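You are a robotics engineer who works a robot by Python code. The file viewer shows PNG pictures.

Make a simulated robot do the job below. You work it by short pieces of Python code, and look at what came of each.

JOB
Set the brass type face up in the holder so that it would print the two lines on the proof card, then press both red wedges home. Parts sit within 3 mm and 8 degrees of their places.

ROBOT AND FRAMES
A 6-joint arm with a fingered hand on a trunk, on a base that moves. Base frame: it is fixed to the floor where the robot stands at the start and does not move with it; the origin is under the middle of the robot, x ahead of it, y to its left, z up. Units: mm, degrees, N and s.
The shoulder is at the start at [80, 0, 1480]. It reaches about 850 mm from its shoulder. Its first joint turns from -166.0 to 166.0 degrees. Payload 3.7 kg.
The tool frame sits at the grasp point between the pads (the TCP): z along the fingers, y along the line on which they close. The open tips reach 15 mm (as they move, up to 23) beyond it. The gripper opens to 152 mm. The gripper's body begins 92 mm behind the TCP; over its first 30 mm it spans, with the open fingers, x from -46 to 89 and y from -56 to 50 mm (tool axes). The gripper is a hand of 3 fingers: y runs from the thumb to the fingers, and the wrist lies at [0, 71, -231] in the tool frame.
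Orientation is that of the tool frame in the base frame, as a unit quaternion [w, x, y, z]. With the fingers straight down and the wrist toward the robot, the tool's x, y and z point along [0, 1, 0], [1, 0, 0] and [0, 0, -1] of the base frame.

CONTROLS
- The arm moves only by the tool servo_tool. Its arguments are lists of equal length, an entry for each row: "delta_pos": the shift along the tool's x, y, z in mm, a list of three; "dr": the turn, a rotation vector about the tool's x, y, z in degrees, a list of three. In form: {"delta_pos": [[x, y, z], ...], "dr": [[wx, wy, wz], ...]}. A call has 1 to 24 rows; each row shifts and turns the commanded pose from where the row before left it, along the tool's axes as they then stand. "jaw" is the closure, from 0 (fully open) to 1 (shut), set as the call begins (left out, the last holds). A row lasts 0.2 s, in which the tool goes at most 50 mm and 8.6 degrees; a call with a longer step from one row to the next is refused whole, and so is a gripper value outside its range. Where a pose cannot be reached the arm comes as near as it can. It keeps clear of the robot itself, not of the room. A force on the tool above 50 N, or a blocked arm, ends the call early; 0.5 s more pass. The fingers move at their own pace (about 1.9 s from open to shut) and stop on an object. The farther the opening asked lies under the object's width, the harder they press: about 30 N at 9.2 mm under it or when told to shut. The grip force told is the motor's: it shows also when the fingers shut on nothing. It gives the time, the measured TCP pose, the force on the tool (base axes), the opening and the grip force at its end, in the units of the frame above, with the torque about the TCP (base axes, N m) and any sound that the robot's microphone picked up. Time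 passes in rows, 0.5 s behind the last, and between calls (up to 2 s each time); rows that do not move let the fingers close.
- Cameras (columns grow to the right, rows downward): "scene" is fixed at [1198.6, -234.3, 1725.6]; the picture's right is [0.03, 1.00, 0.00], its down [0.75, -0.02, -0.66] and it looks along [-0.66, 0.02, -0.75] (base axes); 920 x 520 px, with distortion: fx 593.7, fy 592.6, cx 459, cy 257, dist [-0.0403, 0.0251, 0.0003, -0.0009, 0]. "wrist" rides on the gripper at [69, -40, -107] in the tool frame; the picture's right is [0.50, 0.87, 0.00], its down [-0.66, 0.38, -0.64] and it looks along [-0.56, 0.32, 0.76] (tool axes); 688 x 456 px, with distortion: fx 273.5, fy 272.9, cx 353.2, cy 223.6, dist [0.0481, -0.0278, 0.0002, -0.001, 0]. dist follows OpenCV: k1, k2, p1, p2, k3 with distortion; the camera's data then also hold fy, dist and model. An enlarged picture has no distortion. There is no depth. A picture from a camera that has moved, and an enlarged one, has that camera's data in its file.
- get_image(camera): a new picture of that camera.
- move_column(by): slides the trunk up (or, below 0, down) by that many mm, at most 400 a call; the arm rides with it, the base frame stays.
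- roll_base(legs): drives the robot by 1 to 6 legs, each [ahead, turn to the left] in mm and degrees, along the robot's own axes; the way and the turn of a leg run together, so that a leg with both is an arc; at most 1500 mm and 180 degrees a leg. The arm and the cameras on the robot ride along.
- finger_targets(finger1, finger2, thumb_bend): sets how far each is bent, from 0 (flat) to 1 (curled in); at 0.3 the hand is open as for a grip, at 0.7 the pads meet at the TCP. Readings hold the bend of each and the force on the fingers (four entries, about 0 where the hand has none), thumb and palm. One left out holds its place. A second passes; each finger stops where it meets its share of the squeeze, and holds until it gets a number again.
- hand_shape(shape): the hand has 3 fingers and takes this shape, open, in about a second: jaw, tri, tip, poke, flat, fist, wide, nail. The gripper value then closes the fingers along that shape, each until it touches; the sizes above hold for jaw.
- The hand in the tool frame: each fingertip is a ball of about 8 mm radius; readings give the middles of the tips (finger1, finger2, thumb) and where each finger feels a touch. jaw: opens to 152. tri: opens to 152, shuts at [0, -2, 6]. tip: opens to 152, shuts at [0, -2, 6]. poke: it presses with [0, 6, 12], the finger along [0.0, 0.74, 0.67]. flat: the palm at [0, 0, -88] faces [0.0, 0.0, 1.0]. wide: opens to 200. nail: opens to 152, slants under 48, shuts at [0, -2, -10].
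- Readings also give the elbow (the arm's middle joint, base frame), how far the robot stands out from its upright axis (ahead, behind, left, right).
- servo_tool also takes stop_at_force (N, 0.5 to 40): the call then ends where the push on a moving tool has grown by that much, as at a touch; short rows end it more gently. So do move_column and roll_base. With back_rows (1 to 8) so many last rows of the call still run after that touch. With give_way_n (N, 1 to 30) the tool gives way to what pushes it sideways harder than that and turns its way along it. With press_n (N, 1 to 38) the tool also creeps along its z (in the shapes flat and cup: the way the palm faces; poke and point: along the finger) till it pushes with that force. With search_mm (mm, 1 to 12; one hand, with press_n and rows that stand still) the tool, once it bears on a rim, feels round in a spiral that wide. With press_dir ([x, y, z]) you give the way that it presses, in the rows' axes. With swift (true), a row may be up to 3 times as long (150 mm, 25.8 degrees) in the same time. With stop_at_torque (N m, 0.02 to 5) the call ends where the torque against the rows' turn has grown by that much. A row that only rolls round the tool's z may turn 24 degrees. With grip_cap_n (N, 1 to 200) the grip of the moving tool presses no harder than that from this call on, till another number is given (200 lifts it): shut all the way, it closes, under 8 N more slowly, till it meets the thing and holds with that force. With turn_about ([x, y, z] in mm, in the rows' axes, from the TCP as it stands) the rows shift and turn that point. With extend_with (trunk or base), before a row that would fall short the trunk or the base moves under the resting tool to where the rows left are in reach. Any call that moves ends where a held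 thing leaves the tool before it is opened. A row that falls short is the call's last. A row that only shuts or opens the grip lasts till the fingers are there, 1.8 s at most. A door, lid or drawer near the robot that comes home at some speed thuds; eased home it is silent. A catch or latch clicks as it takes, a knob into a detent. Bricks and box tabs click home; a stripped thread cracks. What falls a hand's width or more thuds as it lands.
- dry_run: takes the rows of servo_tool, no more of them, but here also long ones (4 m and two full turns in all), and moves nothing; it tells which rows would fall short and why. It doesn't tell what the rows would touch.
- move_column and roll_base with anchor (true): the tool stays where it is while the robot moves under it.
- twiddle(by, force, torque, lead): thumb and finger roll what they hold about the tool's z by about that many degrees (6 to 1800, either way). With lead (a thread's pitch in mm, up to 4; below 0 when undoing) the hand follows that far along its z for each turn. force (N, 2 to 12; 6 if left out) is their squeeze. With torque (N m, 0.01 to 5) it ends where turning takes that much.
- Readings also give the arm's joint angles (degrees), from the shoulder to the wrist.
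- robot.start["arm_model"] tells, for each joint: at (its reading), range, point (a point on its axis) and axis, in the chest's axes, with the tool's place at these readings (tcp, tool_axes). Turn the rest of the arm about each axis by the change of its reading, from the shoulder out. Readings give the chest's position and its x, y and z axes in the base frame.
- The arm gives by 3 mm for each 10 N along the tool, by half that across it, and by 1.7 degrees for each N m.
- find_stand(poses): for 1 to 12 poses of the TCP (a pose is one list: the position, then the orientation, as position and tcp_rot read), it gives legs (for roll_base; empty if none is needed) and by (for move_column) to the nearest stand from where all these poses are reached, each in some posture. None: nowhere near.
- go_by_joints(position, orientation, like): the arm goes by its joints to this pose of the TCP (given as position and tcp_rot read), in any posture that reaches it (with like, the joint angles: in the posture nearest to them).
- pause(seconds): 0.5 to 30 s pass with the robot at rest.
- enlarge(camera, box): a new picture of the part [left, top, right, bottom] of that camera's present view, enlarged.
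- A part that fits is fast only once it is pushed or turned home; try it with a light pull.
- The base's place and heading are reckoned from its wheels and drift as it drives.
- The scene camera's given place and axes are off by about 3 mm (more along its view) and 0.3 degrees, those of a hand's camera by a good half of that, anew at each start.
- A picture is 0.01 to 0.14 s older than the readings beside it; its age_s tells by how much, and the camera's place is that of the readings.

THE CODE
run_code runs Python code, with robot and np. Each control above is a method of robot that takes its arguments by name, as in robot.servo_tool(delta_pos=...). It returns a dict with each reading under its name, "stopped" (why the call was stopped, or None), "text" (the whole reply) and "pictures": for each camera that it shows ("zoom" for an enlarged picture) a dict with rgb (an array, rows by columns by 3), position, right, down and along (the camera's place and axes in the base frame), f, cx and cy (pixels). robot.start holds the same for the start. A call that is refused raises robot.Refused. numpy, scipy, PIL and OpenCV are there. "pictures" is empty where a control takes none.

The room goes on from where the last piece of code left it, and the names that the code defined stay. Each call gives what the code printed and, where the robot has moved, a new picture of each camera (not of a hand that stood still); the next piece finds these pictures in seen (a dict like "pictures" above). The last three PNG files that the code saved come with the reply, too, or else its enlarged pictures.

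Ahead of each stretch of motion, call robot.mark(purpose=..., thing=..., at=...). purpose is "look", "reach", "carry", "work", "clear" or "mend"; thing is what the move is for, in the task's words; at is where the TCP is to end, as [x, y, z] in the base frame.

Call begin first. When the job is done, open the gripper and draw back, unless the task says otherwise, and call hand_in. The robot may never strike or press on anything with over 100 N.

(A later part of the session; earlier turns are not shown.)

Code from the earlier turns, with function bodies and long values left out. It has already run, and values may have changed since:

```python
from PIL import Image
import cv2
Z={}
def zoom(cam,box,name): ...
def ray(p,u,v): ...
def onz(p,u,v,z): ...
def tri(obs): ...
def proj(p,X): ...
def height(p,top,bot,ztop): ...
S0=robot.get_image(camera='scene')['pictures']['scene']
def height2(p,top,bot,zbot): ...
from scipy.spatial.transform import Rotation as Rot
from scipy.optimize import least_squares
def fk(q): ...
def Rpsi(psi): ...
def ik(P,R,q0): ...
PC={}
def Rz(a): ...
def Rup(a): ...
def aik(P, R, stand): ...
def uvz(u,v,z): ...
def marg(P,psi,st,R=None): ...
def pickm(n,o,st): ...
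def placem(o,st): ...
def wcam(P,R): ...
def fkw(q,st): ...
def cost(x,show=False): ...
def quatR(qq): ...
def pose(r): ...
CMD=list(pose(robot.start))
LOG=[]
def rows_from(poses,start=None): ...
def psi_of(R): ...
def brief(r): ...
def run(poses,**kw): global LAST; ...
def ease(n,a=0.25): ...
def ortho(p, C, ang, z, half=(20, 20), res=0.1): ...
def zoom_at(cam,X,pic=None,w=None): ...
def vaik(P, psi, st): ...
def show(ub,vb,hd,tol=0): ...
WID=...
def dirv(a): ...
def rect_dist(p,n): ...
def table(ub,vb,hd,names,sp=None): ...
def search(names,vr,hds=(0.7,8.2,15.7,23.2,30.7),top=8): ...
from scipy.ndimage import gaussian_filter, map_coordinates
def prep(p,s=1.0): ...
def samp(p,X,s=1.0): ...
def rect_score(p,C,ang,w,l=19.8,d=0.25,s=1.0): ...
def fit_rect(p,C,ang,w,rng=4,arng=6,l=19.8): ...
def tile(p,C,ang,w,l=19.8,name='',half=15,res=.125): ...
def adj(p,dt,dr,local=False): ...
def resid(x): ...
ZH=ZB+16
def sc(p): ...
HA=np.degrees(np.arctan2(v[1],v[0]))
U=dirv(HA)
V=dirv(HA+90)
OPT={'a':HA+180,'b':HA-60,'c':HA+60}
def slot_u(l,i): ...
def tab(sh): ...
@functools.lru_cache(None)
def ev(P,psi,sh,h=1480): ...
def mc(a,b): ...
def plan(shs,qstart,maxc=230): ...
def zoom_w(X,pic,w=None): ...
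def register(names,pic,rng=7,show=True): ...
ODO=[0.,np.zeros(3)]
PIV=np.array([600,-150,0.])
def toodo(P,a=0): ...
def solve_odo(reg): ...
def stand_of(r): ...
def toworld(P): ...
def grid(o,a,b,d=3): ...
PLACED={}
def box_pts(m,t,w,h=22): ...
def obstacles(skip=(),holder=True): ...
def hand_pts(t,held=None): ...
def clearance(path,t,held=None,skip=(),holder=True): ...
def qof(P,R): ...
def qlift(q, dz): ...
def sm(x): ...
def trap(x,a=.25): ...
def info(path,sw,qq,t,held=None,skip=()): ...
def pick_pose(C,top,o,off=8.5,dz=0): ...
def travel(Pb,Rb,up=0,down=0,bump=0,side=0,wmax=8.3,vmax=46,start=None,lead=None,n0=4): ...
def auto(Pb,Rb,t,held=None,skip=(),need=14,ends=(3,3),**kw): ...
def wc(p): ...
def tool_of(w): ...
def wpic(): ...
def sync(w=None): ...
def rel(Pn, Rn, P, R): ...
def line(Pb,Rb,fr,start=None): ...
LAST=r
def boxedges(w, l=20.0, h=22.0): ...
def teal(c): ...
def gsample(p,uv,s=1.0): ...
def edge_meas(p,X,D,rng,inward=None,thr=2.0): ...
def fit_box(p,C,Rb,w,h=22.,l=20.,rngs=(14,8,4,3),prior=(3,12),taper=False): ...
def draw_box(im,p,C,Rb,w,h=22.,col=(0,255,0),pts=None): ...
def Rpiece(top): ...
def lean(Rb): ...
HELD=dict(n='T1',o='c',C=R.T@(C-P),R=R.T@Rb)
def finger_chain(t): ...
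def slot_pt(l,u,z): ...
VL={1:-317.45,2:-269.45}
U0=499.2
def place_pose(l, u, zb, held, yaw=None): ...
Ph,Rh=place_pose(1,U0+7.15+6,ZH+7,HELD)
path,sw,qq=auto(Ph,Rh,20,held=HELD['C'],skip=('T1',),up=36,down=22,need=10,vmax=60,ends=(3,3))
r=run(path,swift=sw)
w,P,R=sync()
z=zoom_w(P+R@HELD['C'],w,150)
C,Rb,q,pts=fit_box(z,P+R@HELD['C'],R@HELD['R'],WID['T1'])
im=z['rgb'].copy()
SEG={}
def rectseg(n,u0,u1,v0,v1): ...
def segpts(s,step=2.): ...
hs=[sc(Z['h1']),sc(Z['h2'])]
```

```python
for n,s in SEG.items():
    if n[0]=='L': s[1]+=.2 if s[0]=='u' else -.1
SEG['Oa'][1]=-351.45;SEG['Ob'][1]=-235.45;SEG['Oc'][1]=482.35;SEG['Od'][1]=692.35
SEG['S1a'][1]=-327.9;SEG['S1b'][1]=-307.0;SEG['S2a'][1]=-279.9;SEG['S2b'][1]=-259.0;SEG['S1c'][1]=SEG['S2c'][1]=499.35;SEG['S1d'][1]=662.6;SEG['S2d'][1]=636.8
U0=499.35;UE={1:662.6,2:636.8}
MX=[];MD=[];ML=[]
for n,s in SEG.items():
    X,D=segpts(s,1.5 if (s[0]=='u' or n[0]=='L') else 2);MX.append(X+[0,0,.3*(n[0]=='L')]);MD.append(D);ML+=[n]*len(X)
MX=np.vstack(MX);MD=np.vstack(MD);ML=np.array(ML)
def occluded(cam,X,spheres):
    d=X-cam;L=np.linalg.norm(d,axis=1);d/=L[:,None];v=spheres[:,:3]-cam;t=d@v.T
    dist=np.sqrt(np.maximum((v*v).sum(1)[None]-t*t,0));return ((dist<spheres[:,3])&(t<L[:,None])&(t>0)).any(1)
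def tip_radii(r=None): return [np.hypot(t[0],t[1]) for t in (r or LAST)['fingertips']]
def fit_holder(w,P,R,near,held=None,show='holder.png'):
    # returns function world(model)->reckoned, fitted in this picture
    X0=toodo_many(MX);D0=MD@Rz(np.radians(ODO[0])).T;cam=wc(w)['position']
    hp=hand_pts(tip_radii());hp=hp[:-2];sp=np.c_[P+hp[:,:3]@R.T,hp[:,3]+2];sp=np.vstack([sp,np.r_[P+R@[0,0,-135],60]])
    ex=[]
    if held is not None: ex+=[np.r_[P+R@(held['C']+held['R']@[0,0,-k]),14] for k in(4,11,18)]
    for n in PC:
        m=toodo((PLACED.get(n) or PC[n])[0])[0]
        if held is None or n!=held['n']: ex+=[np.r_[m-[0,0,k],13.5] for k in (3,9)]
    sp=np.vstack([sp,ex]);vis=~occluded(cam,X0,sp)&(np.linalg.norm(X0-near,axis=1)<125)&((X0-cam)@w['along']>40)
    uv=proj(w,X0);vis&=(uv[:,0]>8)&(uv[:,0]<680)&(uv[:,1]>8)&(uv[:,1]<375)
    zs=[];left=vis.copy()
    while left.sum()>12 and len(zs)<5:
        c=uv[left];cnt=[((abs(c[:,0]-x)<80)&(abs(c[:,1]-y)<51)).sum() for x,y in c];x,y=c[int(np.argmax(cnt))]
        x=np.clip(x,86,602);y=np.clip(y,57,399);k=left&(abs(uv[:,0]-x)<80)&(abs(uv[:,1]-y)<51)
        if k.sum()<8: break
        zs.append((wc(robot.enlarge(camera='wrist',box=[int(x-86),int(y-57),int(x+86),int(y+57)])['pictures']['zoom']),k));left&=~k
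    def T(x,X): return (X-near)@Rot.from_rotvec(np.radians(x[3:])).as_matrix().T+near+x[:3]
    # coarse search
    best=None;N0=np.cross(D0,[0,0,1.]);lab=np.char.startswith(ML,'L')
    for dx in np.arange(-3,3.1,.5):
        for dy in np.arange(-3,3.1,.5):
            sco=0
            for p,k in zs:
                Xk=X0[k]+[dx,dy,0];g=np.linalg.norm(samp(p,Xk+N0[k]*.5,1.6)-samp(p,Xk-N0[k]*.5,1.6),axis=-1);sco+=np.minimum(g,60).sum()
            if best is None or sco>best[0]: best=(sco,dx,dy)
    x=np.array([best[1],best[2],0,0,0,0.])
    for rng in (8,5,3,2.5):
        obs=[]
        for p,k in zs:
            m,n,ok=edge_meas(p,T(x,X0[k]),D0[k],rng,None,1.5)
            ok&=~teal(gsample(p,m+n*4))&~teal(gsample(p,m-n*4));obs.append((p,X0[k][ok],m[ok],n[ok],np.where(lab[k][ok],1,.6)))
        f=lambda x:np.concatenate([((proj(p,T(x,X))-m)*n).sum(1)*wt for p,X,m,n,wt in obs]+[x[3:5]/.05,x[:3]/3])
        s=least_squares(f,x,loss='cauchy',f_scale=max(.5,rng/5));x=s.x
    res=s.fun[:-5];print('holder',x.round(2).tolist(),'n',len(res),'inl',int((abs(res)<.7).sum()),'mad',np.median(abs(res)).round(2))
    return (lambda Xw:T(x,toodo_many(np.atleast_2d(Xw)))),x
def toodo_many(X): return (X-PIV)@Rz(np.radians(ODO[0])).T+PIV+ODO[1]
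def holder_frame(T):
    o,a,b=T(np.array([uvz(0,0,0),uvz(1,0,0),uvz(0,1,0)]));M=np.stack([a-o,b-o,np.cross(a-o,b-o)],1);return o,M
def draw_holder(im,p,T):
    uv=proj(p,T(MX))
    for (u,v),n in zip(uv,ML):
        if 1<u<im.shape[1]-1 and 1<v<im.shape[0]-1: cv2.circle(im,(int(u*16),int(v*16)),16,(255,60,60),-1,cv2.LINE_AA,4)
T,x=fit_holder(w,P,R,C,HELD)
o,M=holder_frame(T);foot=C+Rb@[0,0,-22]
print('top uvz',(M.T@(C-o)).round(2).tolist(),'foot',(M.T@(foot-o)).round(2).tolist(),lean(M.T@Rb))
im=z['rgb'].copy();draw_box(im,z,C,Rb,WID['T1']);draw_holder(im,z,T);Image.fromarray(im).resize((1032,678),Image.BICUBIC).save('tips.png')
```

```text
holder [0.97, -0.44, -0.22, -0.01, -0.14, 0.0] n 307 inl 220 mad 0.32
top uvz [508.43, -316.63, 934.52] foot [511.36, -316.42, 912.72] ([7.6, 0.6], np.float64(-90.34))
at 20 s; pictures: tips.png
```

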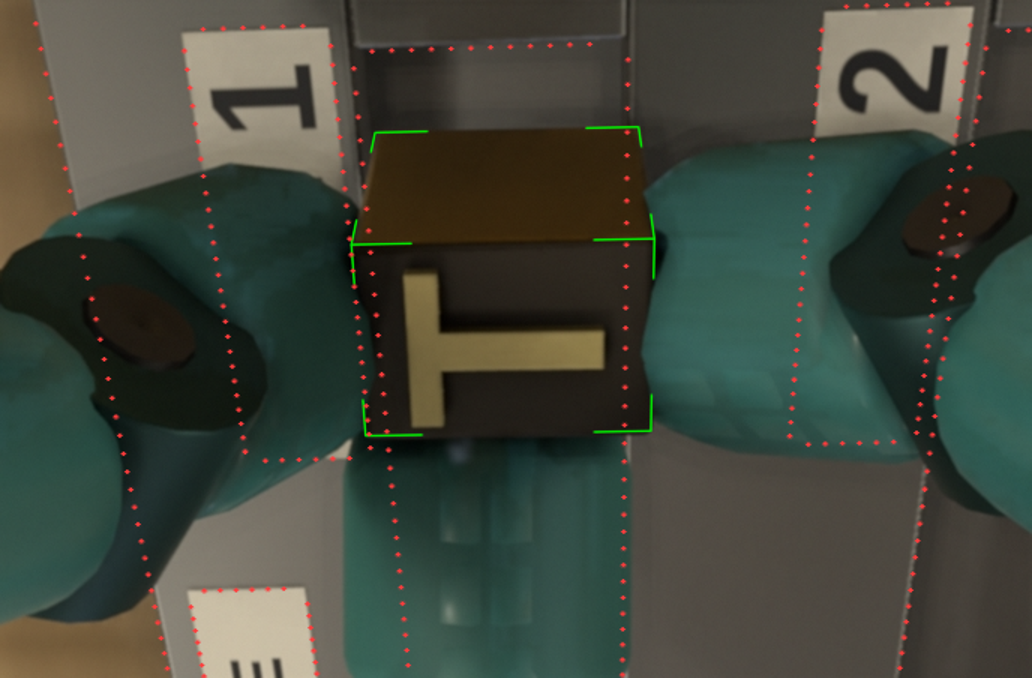

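```python
def corr_pose(o,M,C,Rb,P,l,h=22):
    # rigid correction (about the foot) that squares the piece to the slot; returns commanded pose
    foot=C+Rb@[0,0,-h];fh=M.T@(foot-o);ln,a=lean(M.T@Rb)
    Rc=Rot.from_rotvec(M[:,2]*np.radians(-90-a)).as_matrix()
    Pn=foot+Rc@(P-foot)+M[:,1]*(VL[l]-fh[1]);return CMD[0]+(Pn-P),Rc@CMD[1],fh
Pc,Rc,fh=corr_pose(o,M,C,Rb,P,1)
dz=900.4-fh[2];du=-3.6
steps=[(0,-1.2),(0,-2.6),(0,-4),(0,-5.6),(0,-8),(0,-10.6),(du*.25,dz),(du*.7,dz),(du,dz)]
path=[(Pc+M[:,0]*a+M[:,2]*b,Rc) for a,b in steps]
robot.mark(purpose='carry',thing='brass type T',at=path[-1][0].round().tolist())
r=run(path,stop_at_force=3);print(r['text'])
def look_held(show=True,prev=None):
    w,P,R=sync();n=HELD['n'];h=HELD.get('h',22)
    z=zoom_w(P+R@HELD['C'],w,150)
    C,Rb,q,pts=fit_box(z,P+R@HELD['C'],R@HELD['R'],WID[n],h,taper=n[0]=='W',prior=(1.5,8))
    HELD['C'],HELD['R']=R.T@(C-P),R.T@Rb
    T,x=fit_holder(w,P,R,C,HELD);o,M=holder_frame(T);foot=C+Rb@[0,0,-h]
    print('fit',q,'in hand',HELD['C'],'top uvz',(M.T@(C-o)).round(2).tolist(),'foot',(M.T@(foot-o)).round(2).tolist(),'lean,yaw',lean(M.T@Rb))
    im=z['rgb'].copy();draw_box(im,z,C,Rb,WID[n],h);draw_holder(im,z,T);Image.fromarray(im).resize((1032,678),Image.BICUBIC).save('tips.png')
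    return o,M,C,Rb,P,R
o,M,C,Rb,P,R=look_held()
```

```text
t 22.1 P [ 588.4 -165.1  929.2] err [0. 0. 0.] rot err [0.0, 0.0, 0.0] psi 74.3 F [-0.8, -0.3, 0.9] w 17.0 g 14.4 q [-24.3, 11.4, 0.0, 88.0, -40.4, -105.3, -86.4] stop stopped in row 7: the force on the tool changed by as much as was asked; the commanded pose now lies on the row's line, as far along as the tool got
time: 22.1
position: [588.4, -165.1, 929.2]
tcp_rot: [0.001, 0.137, 0.991, 0.001]
force: [-0.8, -0.3, 0.9]
wrist_torque: [0.01, 0.04, -0.01]
gripper_width: 17.0
finger_force: 14.4
shape: jaw
bend: [0.65, 0.73, 0.65]
finger forces: [16.4, 6.0, 0.0, 0.0, 15.7, 0.0]
fingertips: [[16.4, 10.3, 4.7], [-1.6, 1.1, 3.3], [0.7, -16.0, 4.5]]
touch: [[14.3, 5.2, 5.4], [2.9, -1.8, 4.1], [3.4, -10.4, 4.5]]
joint angles: [-24.3, 11.4, 0.0, 88.0, -40.4, -105.3, -86.4]
elbow: [344.7, -83.6, 1151.3]
joints allow a turn about the tool's z of: [20.0, -80.0]
trunk travel left (down, up): [-840.0, 0.0]
robot x, y, heading: [171.8, -37.8, -27.4]
stands out: [482.0, 268.0, 304.0, 304.0]
chest position: [171.7, -41.0, 1479.6]
chest axes: [[0.8877, -0.4604, 0.0], [0.4604, 0.8877, 0.0], [0.0001, 0.0, 1.0]]
stopped in row 7: the force on the tool changed by as much as was asked; the commanded pose now lies on the row's line, as far along as the tool got
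cam-tool [589.06, -164.55, 930.17] vs cmd [0.66, 0.55, 0.97] [-0.02, -0.05, -0.06]
holder [0.7, 0.3, 1.42, -0.02, -0.23, -0.01] n 316 inl 217 mad 0.3
fit (91, 55) in hand [ 9.  -4.2  0.3] top uvz [510.5, -316.64, 929.24] foot [512.78, -316.04, 907.37] lean,yaw ([6.0, 1.5], np.float64(-89.52))
at 22 s; pictures: scene, wrist, tips.png
```

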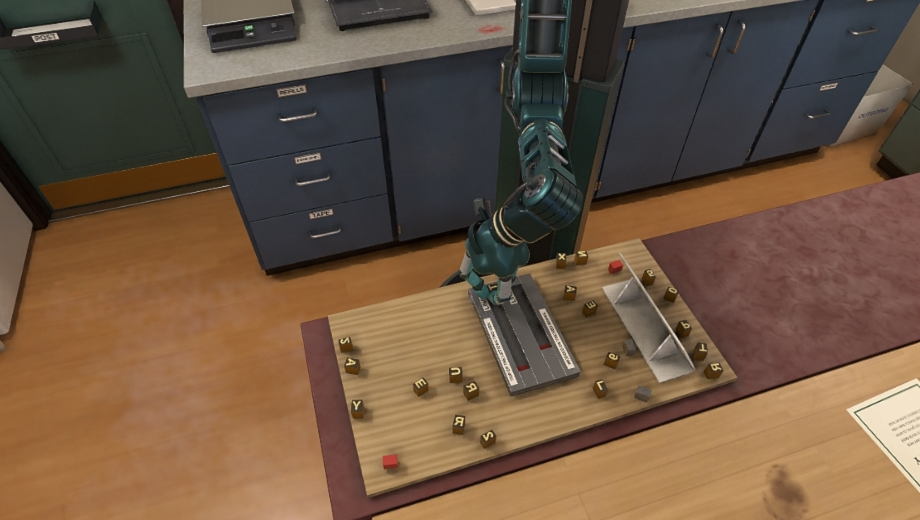

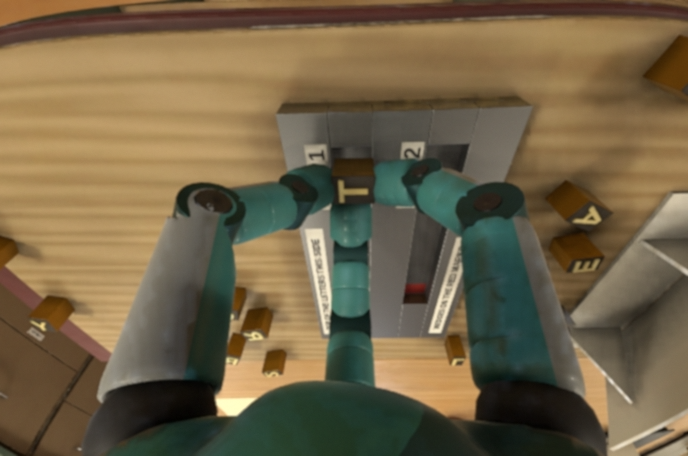

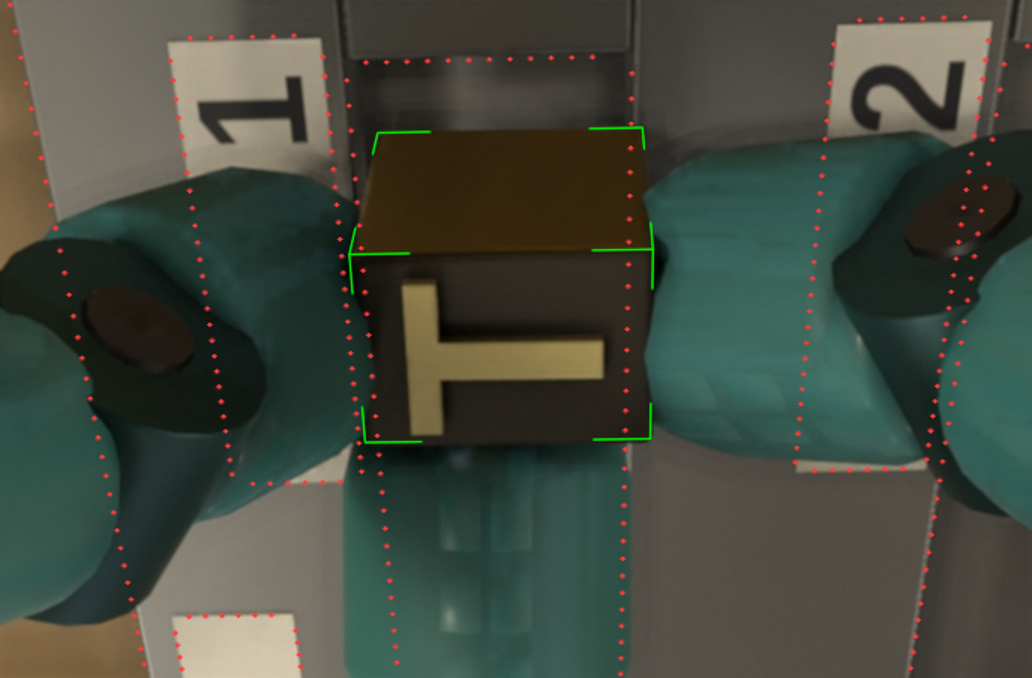

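```python
TRUE=[]
def true_tool(o,M,P,R): return M.T@(P-o)
t0_=true_tool(o,M,P,R)
Pc,Rc,fh=corr_pose(o,M,C,Rb,P,1)
Pc=Pc+M[:,2]*1.6-M[:,0]*1.0;print('asked',M.T@(Pc-CMD[0]))
robot.mark(purpose='mend',thing='brass type T',at=Pc.round().tolist())
r=run([(CMD[0]+[0,0,1.2],CMD[1]),(Pc,Rc),(Pc,Rc)])
o,M,C,Rb,P,R=look_held();print('got',(true_tool(o,M,P,R)-t0_).round(2).tolist())
```

```text
asked [-1.  -1.5  1.6]
t 23.2 P [ 587.9 -165.5  931. ] err [0.1 1.3 0.2] rot err [-0.11, 0.02, 0.01] psi 73.8 F [0.8, 0.3, -1.2] w 16.2 g 15.3 q [-24.1, 11.5, 0.0, 88.2, -40.5, -105.7, -86.2] stop None
cam-tool [588.86, -165.54, 930.91] vs cmd [1.04, 1.25, 0.11] [-0.04, -0.01, -0.06]
holder [0.69, 0.18, 0.85, -0.01, -0.21, 0.02] n 307 inl 210 mad 0.33
fit (87, 61) in hand [ 9.3 -4.4 -0.1] top uvz [509.8, -317.4, 930.97] foot [512.14, -316.89, 909.1] lean,yaw ([6.1, 1.4], np.float64(-90.35))
got [-0.42, -0.79, 1.32]
at 23 s; pictures: scene, wrist, tips.png
```

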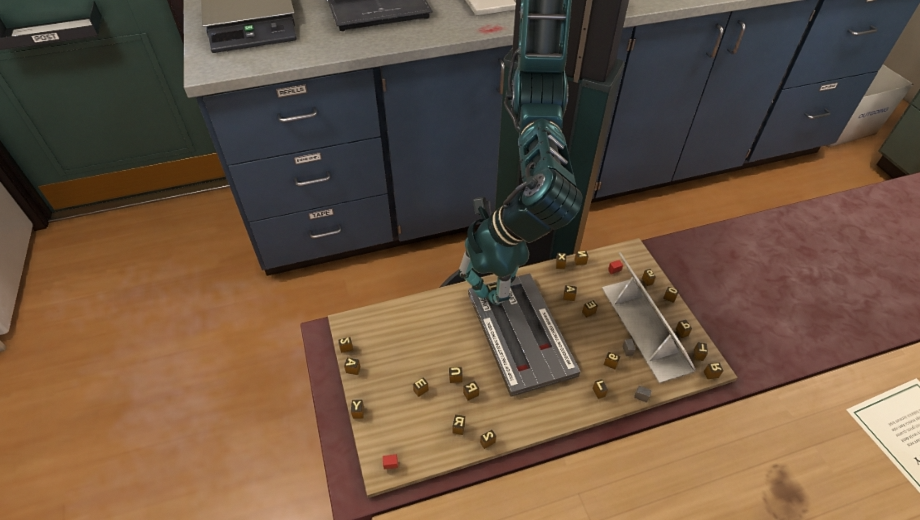

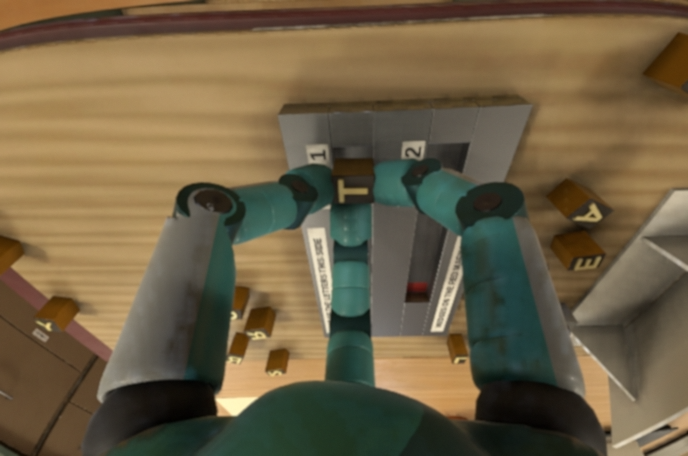

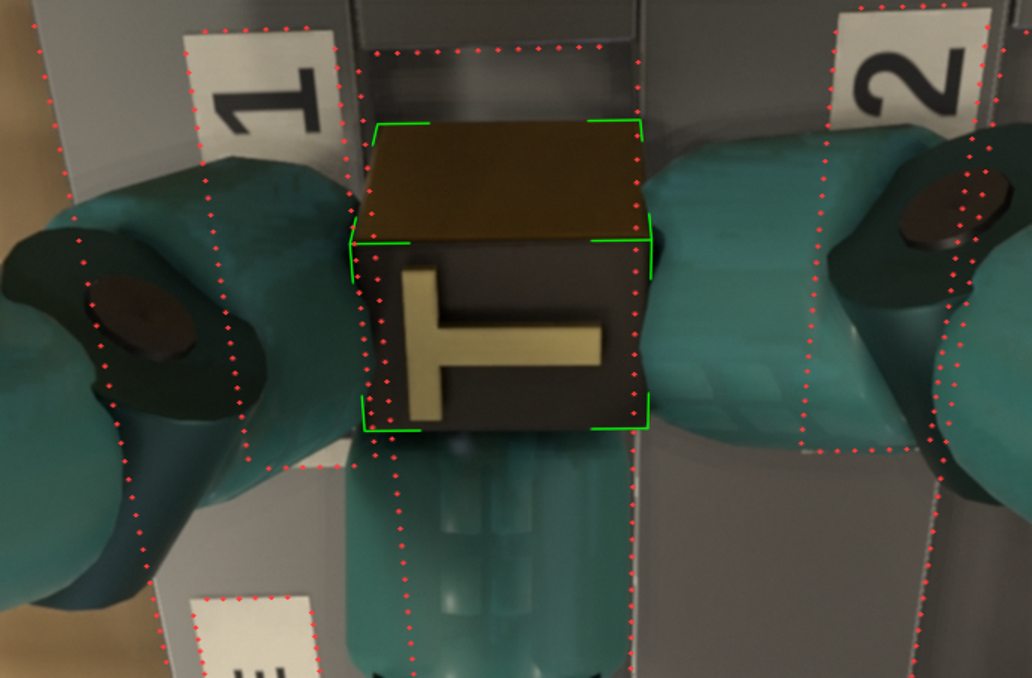

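```python
t0_=true_tool(o,M,P,R);c0_=CMD[0].copy()
Pc,Rc,fh=corr_pose(o,M,C,Rb,P,1);Pc=Pc-M[:,1]*.15
path=[(Pc+M[:,2]*b,Rc) for b in (0,-.6,-1.6,-3,-5,-7,-8.6)]
robot.mark(purpose='carry',thing='brass type T',at=path[-1][0].round().tolist())
r=run(path,stop_at_force=2.5);print('asked',M.T@(path[-1][0]-c0_),r['finger forces'])
o,M,C,Rb,P,R=look_held();print('got',(true_tool(o,M,P,R)-t0_).round(2).tolist())
```

```text
t 24.9 P [ 590.9 -166.7  929.3] err [0. 0. 0.] rot err [0.0, 0.0, 0.0] psi 74.3 F [-1.2, -0.1, -0.1] w 16.6 g 15.0 q [-24.0, 11.6, 0.0, 87.8, -40.4, -105.0, -86.5] stop stopped in row 6: the force on the tool changed by as much as was asked; the commanded pose now lies on the row's line, as far along as the tool got
asked [ 0.  -0.7 -8.6] [16.1, 5.0, 0.1, 0.0, 15.3, 0.0]
cam-tool [589.6, -166.87, 928.92] vs cmd [-1.3, -0.17, -0.38] [-0.11, 0.01, -0.1]
holder [0.52, -0.19, 0.48, -0.02, -0.18, -0.05] n 297 inl 205 mad 0.35
fit (86, 55) in hand [ 9.9 -4.8 -1.4] top uvz [509.65, -318.69, 930.66] foot [512.16, -316.91, 908.87] lean,yaw ([6.7, 4.4], np.float64(-88.07))
got [0.62, -1.16, -1.62]
at 25 s; pictures: scene, wrist, tips.png
```

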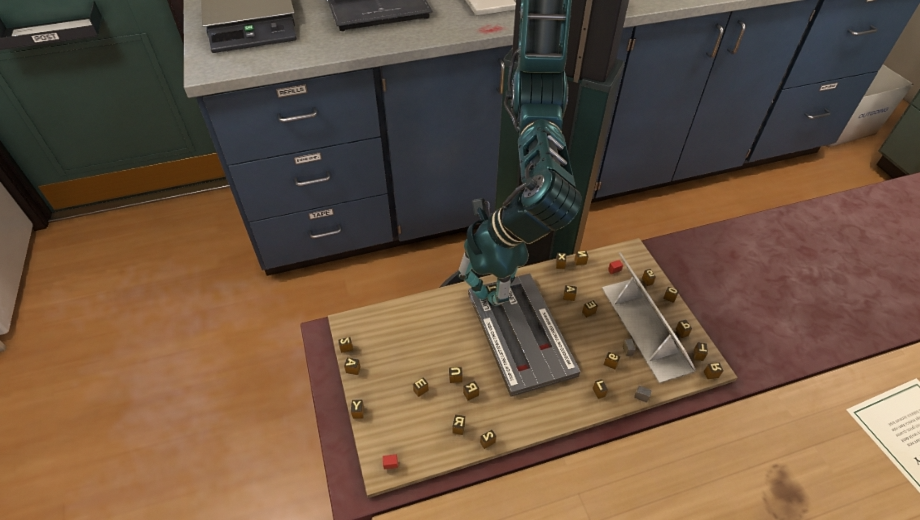

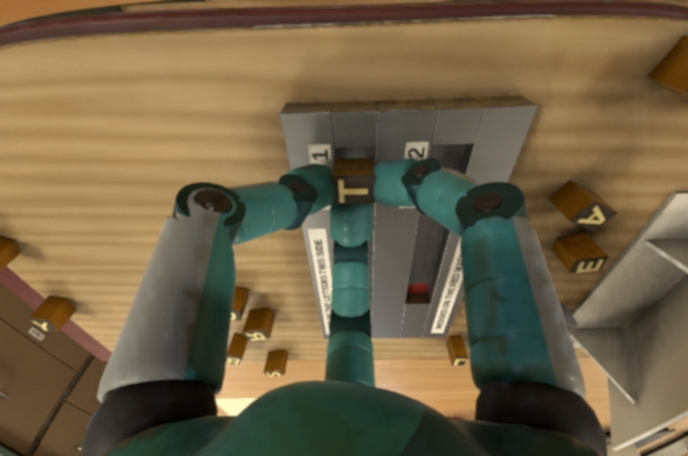

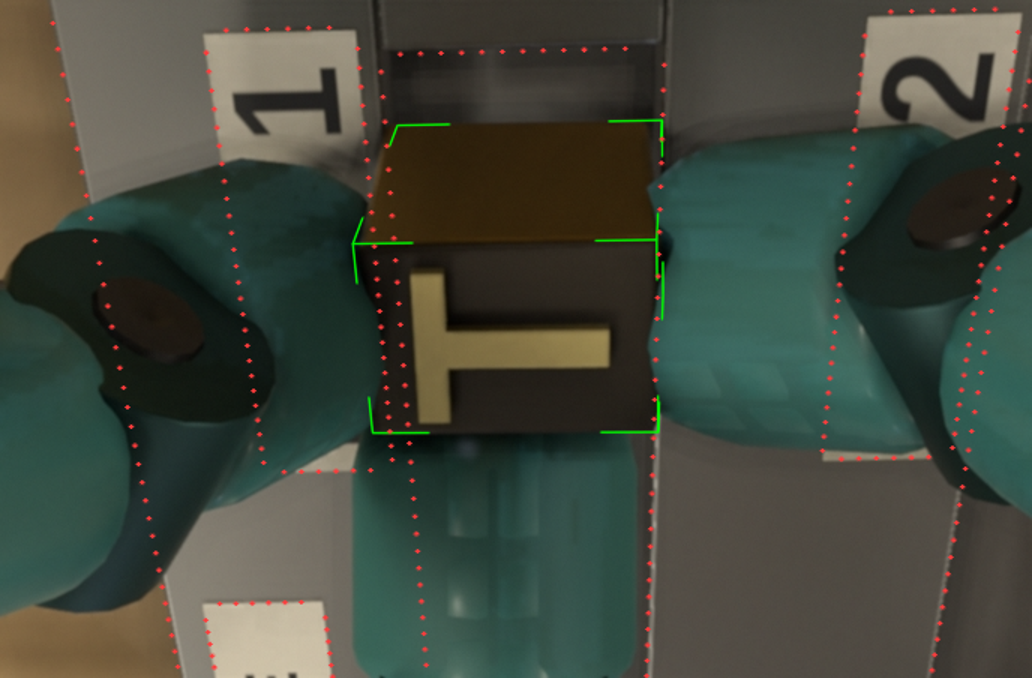

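```python
w=wpic();z=zoom_w(P+R@HELD['C'],w,115)
im=(np.clip(z['rgb']/255.*2.2,0,1)**.8*255).astype(np.uint8);Image.fromarray(im).resize((1032,678),Image.BICUBIC).save('tips.png')
zs=zoom_at('scene',C,S0);Image.fromarray(zs['rgb']).save('hand.png')
for r in LOG[-4:]: print(r['time'],r['position'],r['joint angles'],r['chest position'],r['wrist_torque'])
```

```text
20.3 [587.4, -165.9, 935.5] [-24.2, 11.3, 0.0, 89.5, -40.7, -106.5, -87.0] [171.7, -40.9, 1479.7] [0.0, -0.02, 0.0]
22.1 [588.4, -165.1, 929.2] [-24.3, 11.4, 0.0, 88.0, -40.4, -105.3, -86.4] [171.7, -41.0, 1479.6] [0.01, 0.04, -0.01]
23.2 [587.9, -165.5, 931.0] [-24.1, 11.5, 0.0, 88.2, -40.5, -105.7, -86.2] [171.8, -41.1, 1479.6] [0.0, -0.01, 0.01]
24.9 [590.9, -166.7, 929.3] [-24.0, 11.6, 0.0, 87.8, -40.4, -105.0, -86.5] [171.7, -40.9, 1479.6] [-0.01, -0.03, -0.02]
at 25 s; pictures: tips.png, hand.png
```

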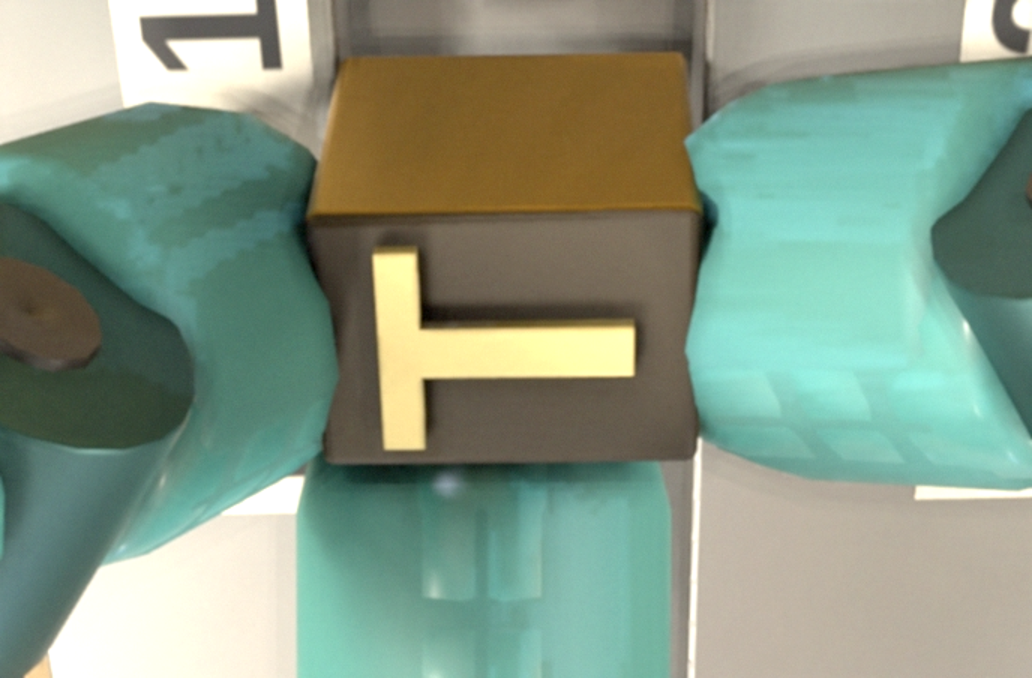

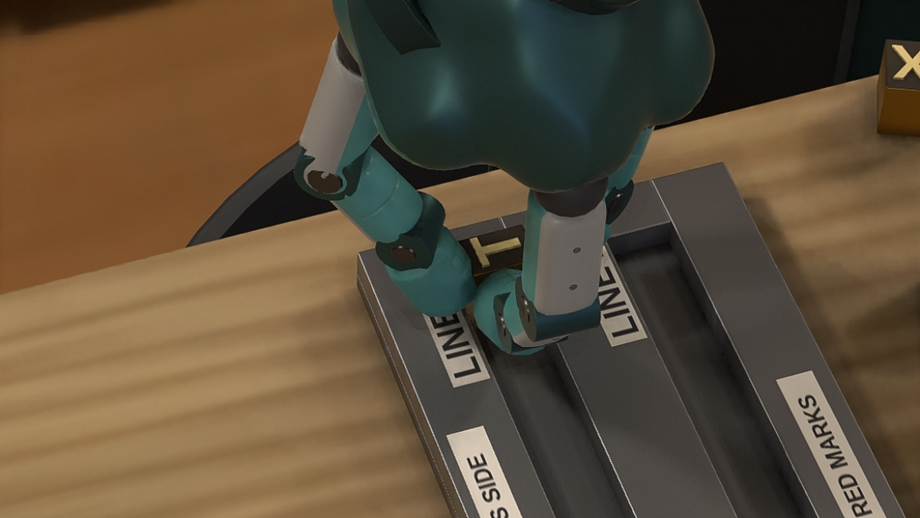

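```python
HELD['C']=np.array([9.3,-4.4,-0.1]);HELD['R']=R.T@M@Rpiece(-90)@Rot.from_rotvec(np.radians([6.1,1.4,0])).as_matrix()
def warm(c): return (c[...,0]-c[...,2])/(c[...,0]+1e-3)
def fit_box(p,C,Rb,w,h=22.,l=20.,rngs=(14,8,4,3),prior=(3,12),taper=False,kind='type'):
    C=np.array(C,float);C0=C.copy();R0_=Rb.copy();E=boxedges(w,l,h)
    if kind!='grey' and '_w' not in p:
        a=np.stack([gaussian_filter(p['rgb'][...,i].astype(np.float32),.6) for i in range(3)],-1)+6
        wv=(a[...,0]-a[...,2])/(a[...,0]+a[...,2]);tl=(a[...,0]-a[...,1])/(a[...,0]+a[...,1]);lum=np.sqrt(a.mean(-1))*12
        p['_w']=dict(p);p['_w']['_g1.0']=np.stack([gaussian_filter(x,.9) for x in (wv*130,tl*130,lum*.45)],-1).astype(np.float32)
    for rng in rngs:
        X=[];D=[];cam=Rb.T@(p['position']-C)
        for a,b,f,g in E:
            v=cam-(a+b)/2;v/=np.linalg.norm(v)
            if max(v@f,v@g)<.08: continue
            if taper and a[2]<0 and b[2]<0: continue
            for t in np.linspace(.06,.55 if (taper and a[2]!=b[2]) else .94,20): X.append(a+(b-a)*t);D.append((b-a)/np.linalg.norm(b-a))
        X=np.array(X);D=np.array(D);Xw=C+X@Rb.T
        m,n,ok=edge_meas(p if kind=='grey' else p['_w'],Xw,D@Rb.T,rng,None,1.5)
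        sg=np.sign(((proj(p,C+Rb@[0,0,-h/2])-m)*n).sum(1))[:,None]
        cin,cout=gsample(p,m+sg*n*3.5),gsample(p,m-sg*n*3.5)
        gl=lambda c:(c[...,0]>140)&(c[...,0]-c[...,2]>26)&(c[...,1]>c[...,0]*.9)
        ok&=~teal(cin)&~teal(gsample(p,proj(p,Xw)+sg*n*3))
        if kind=='type': ok&=~(gl(cin)&(X[:,2]==0))
        # top edges at the finger contacts are dented by the pads
        ok&=~(teal(cout)&(abs(X[:,0])>l/2-.01)&(X[:,2]>-12)&(abs(X[:,1])<w/2-2.2))
        wt=np.where(teal(cout),.6,1)[ok]
        def f(x):
            R=Rot.from_rotvec(np.radians(x[3:])).as_matrix()@Rb
            return np.r_[((proj(p,C+x[:3]+X[ok]@R.T)-m[ok])*n[ok]).sum(1)*wt,(C+x[:3]-C0)/prior[0],np.degrees(Rot.from_matrix(R@R0_.T).as_rotvec())/prior[1]]
        s=least_squares(f,np.zeros(6),loss='cauchy',f_scale=max(.8,rng/4));C=C+s.x[:3];Rb=Rot.from_rotvec(np.radians(s.x[3:])).as_matrix()@Rb
    res=s.fun[:-6];return C,Rb,(int(ok.sum()),int((abs(res)<1).sum())),m[ok]
KIND=lambda n:{'G':'grey','W':'red'}.get(n[0],'type')
def bright(im): g=min(2.2,200/np.percentile(im,97));return (np.clip(im/255.*g,0,1)**.8*255).astype(np.uint8)
def look_held(holder=True):
    w,P,R=sync();n=HELD['n'];h=HELD.get('h',22)
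    z=zoom_w(P+R@(HELD['C']+[0,0,6]),w,125)
    C,Rb,q,pts=fit_box(z,P+R@HELD['C'],R@HELD['R'],WID[n],h,taper=n[0]=='W',prior=(1.5,8),kind=KIND(n))
    HELD['C'],HELD['R']=R.T@(C-P),R.T@Rb
    im=bright(z['rgb']);draw_box(im,z,C,Rb,WID[n],h,pts=pts);o=M=None
    if holder:
        T,x=fit_holder(w,P,R,C,HELD);o,M=holder_frame(T);foot=C+Rb@[0,0,-h];draw_holder(im,z,T)
        print('fit',q,'in hand',HELD['C'],'top uvz',(M.T@(C-o)).round(2).tolist(),'foot',(M.T@(foot-o)).round(2).tolist(),'lean,yaw',lean(M.T@Rb))
    else: print('fit',q,'in hand',HELD['C'],C,lean(Rb))
    Image.fromarray(im).save('tips.png')
    return o,M,C,Rb,P,R
o,M,C,Rb,P,R=look_held()
```

```text
cam-tool [589.6, -166.87, 928.92] vs cmd [-1.3, -0.17, -0.38] [-0.11, 0.01, -0.1]
holder [0.52, -0.19, 0.49, -0.02, -0.18, -0.05] n 299 inl 207 mad 0.35
fit (108, 80) in hand [ 9.3 -4.2 -0.3] top uvz [510.42, -318.49, 929.52] foot [512.77, -318.05, 907.65] lean,yaw ([6.1, 1.1], np.float64(-89.7))
at 25 s; pictures: tips.png
```

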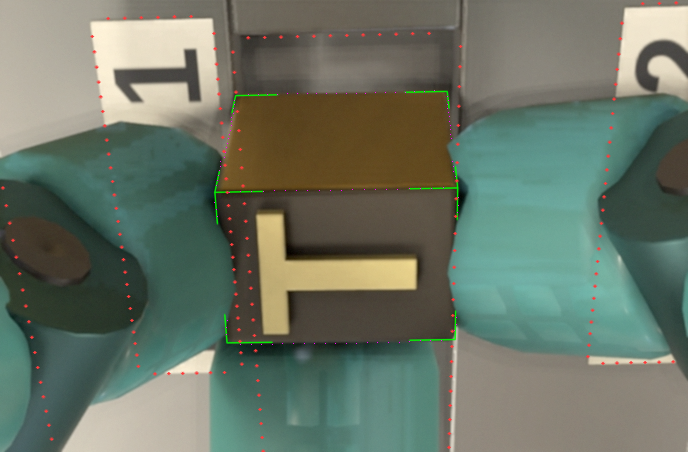

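```python
t0_=true_tool(o,M,P,R);c0_=CMD[0].copy()
steps=[(.4,-.3),(.9,-.6),(1.4,-1),(1.5,-1.8),(1.2,-3),(.9,-4.8),(.8,-6.8)]
path=[(CMD[0]+M[:,1]*a+M[:,2]*b,CMD[1]) for a,b in steps]
robot.mark(purpose='carry',thing='brass type T',at=path[-1][0].round().tolist())
r=run(path,stop_at_force=5);print('asked',M.T@(path[-1][0]-c0_),r['finger forces'])
o,M,C,Rb,P,R=look_held();print('got',(true_tool(o,M,P,R)-t0_).round(2).tolist())
```

```text
t 26.8 P [ 589.9 -166.7  922.7] err [-0.8 -0.8  0.2] rot err [0.0, 0.0, 0.0] psi 74.3 F [-1.1, 2.0, -0.3] w 16.4 g 14.8 q [-23.9, 11.5, 0.0, 86.4, -40.1, -103.9, -85.7] stop None
asked [ 0.   0.8 -6.8] [17.7, 4.9, 0.0, 0.0, 15.1, 0.1]
cam-tool [588.94, -166.78, 923.55] vs cmd [-1.77, -0.85, 1.05] [-0.05, 0.07, 0.02]
holder [0.5, 0.03, 1.72, -0.01, -0.12, 0.07] n 291 inl 198 mad 0.31
fit (104, 90) in hand [ 9.9 -4.4 -1.3] top uvz [509.15, -318.34, 923.9] foot [511.56, -317.28, 902.06] lean,yaw ([6.3, 2.7], np.float64(-89.14))
got [-0.67, 0.03, -6.58]
at 27 s; pictures: scene, wrist, tips.png
```

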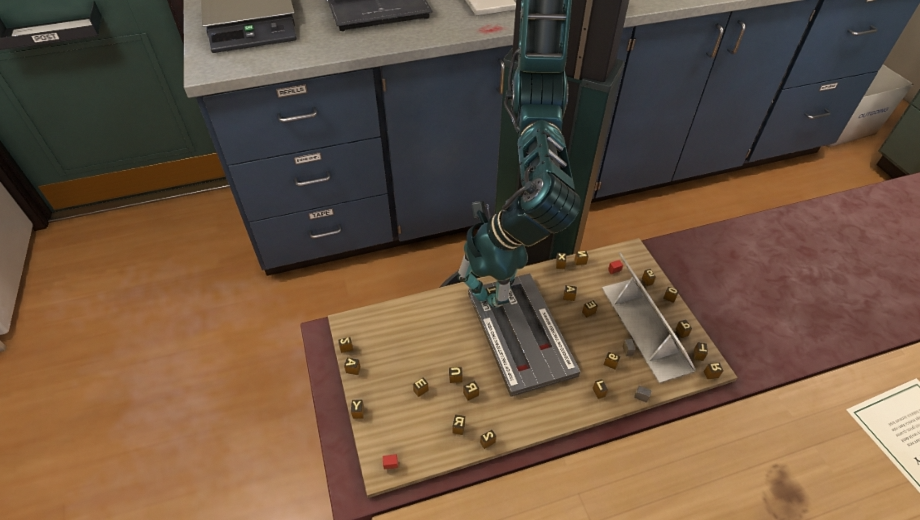

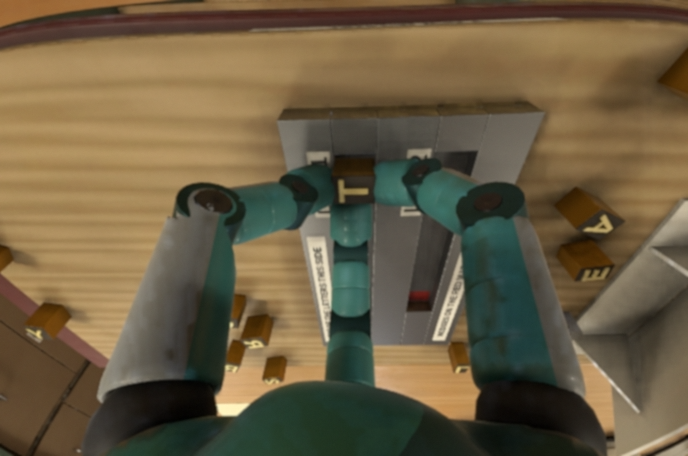

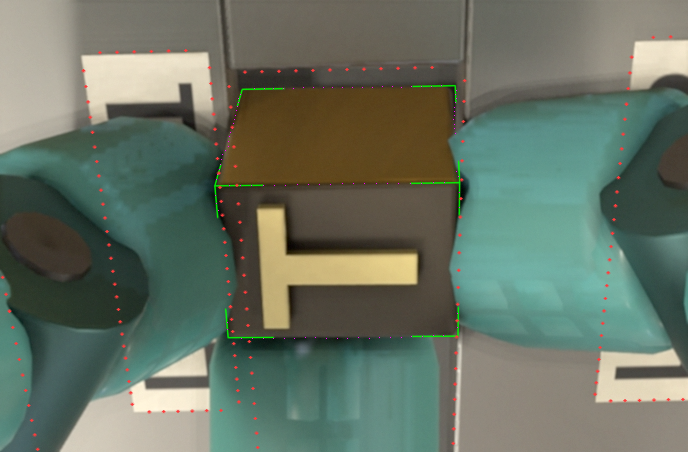

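```python
steps=[(-1.6,.5),(-3.2,.8),(-4.6,.8)]
path=[(CMD[0]+M[:,0]*a+M[:,1]*b,CMD[1]) for a,b in steps]
r=run(path,stop_at_force=4);print(r['finger forces'],r['fingertips'])
o,M,C,Rb,P,R=look_held()
robot.mark(purpose='clear',thing='brass type T',at=(CMD[0]+[0,0,22]).round().tolist())
r=run([(CMD[0]+[0,0,dz],CMD[1]) for dz in (.3,1,6,15,22)],jaw=.76);print(r['text'])
def look_placed(n,l,u,h=22):
    w,P,R=sync();C=slot_pt(l,u,ZH-10+h);T,x=fit_holder(w,P,R,C,None);o,M=holder_frame(T)
    C=T(uvz(u,VL[l],ZH-10+h))[0];z=zoom_w(C,w,140)
    f=fit_rect(z,C,HA+ODO[0]-90,WID[n],3,2,20)
    C,Rb,q,pts=fit_box(z,f[0],Rpiece(f[1]),WID[n],h,taper=True,prior=(1,3),kind=KIND(n),rngs=(5,3,3))
    print('rect',(M.T@(f[0]-o)).round(2).tolist(),np.round(f[2:],2).tolist(),'box',(M.T@(C-o)).round(2).tolist(),lean(M.T@Rb),q)
    im=bright(z['rgb']);draw_box(im,z,C,Rb,WID[n],h,pts=pts);draw_holder(im,z,T);Image.fromarray(im).save('placed.png')
    return M.T@(f[0]-o)
PLACED['T1']=(uvz(U0+7.15,VL[1],ZH+12),HA-90)
look_placed('T1',1,U0+8)
```

```text
t 27.9 P [ 585.  -167.5  922.8] err [-1.1 -1.1  0.3] rot err [-0.13, -0.1, -0.0] psi 74.3 F [0.1, 0.3, -0.4] w 16.3 g 15.2 q [-23.9, 10.7, 0.0, 87.6, -40.3, -104.1, -85.8] stop None
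[16.1, 4.6, 0.1, 0.1, 16.1, 0.0] [[16.3, 8.7, 5.3], [-2.2, 1.3, 4.1], [0.7, -16.0, 4.5]]
cam-tool [585.37, -166.95, 922.9] vs cmd [-0.69, -0.53, 0.41] [-0.14, 0.01, -0.04]
holder [1.06, 0.41, 0.87, -0.0, -0.16, 0.03] n 264 inl 189 mad 0.29
fit (86, 72) in hand [ 9.1 -4.2  0. ] top uvz [505.82, -317.95, 922.81] foot [508.93, -317.33, 901.04] lean,yaw ([8.1, 1.6], np.float64(-89.65))
t 30.2 P [ 583.8 -167.1  943.5] err [-2.3 -0.7 -1. ] rot err [-0.11, 0.02, -0.0] psi 74.3 F [-0.1, -1.2, 0.2] w 35.9 g 0.1 q [-23.9, 10.8, 0.0, 92.0, -41.1, -107.5, -88.9] stop None
time: 30.2
position: [583.8, -167.1, 943.5]
tcp_rot: [0.001, 0.137, 0.991, 0.001]
force: [-0.1, -1.2, 0.2]
wrist_torque: [0.01, -0.02, 0.01]
gripper_width: 35.9
finger_force: 0.1
shape: jaw
bend: [0.6, 0.61, 0.61]
finger forces: [0.0, 0.1, 0.0, 0.0, 0.0, 0.1]
fingertips: [[23.7, 14.2, 7.0], [-23.2, 13.3, 5.8], [0.1, -27.3, 6.1]]
joint angles: [-23.9, 10.8, 0.0, 92.0, -41.1, -107.5, -88.9]
elbow: [337.8, -83.0, 1150.0]
joints allow a turn about the tool's z of: [10.0, -80.0]
trunk travel left (down, up): [-840.0, 0.0]
robot x, y, heading: [171.8, -37.8, -27.4]
stands out: [483.0, 268.0, 304.0, 304.0]
chest position: [170.2, -41.6, 1480.6]
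chest axes: [[0.8877, -0.4605, -0.0002], [0.4605, 0.8877, 0.0001], [0.0001, -0.0002, 1.0]]
cam-tool [584.68, -167.84, 944.08] vs cmd [-1.38, -1.43, -0.41] [-0.06, 0.05, -0.0]
holder [1.07, -0.28, 1.46, -0.09, -0.02, 0.01] n 400 inl 325 mad 0.23
rect [508.75, -317.17, 920.0] [14.41, 20.0, 5.03] box [509.1, -317.21, 919.44] ([-0.1, 1.0], np.float64(-89.38)) (120, 99)
at 30 s; pictures: scene, wrist, tips.png, placed.png
```

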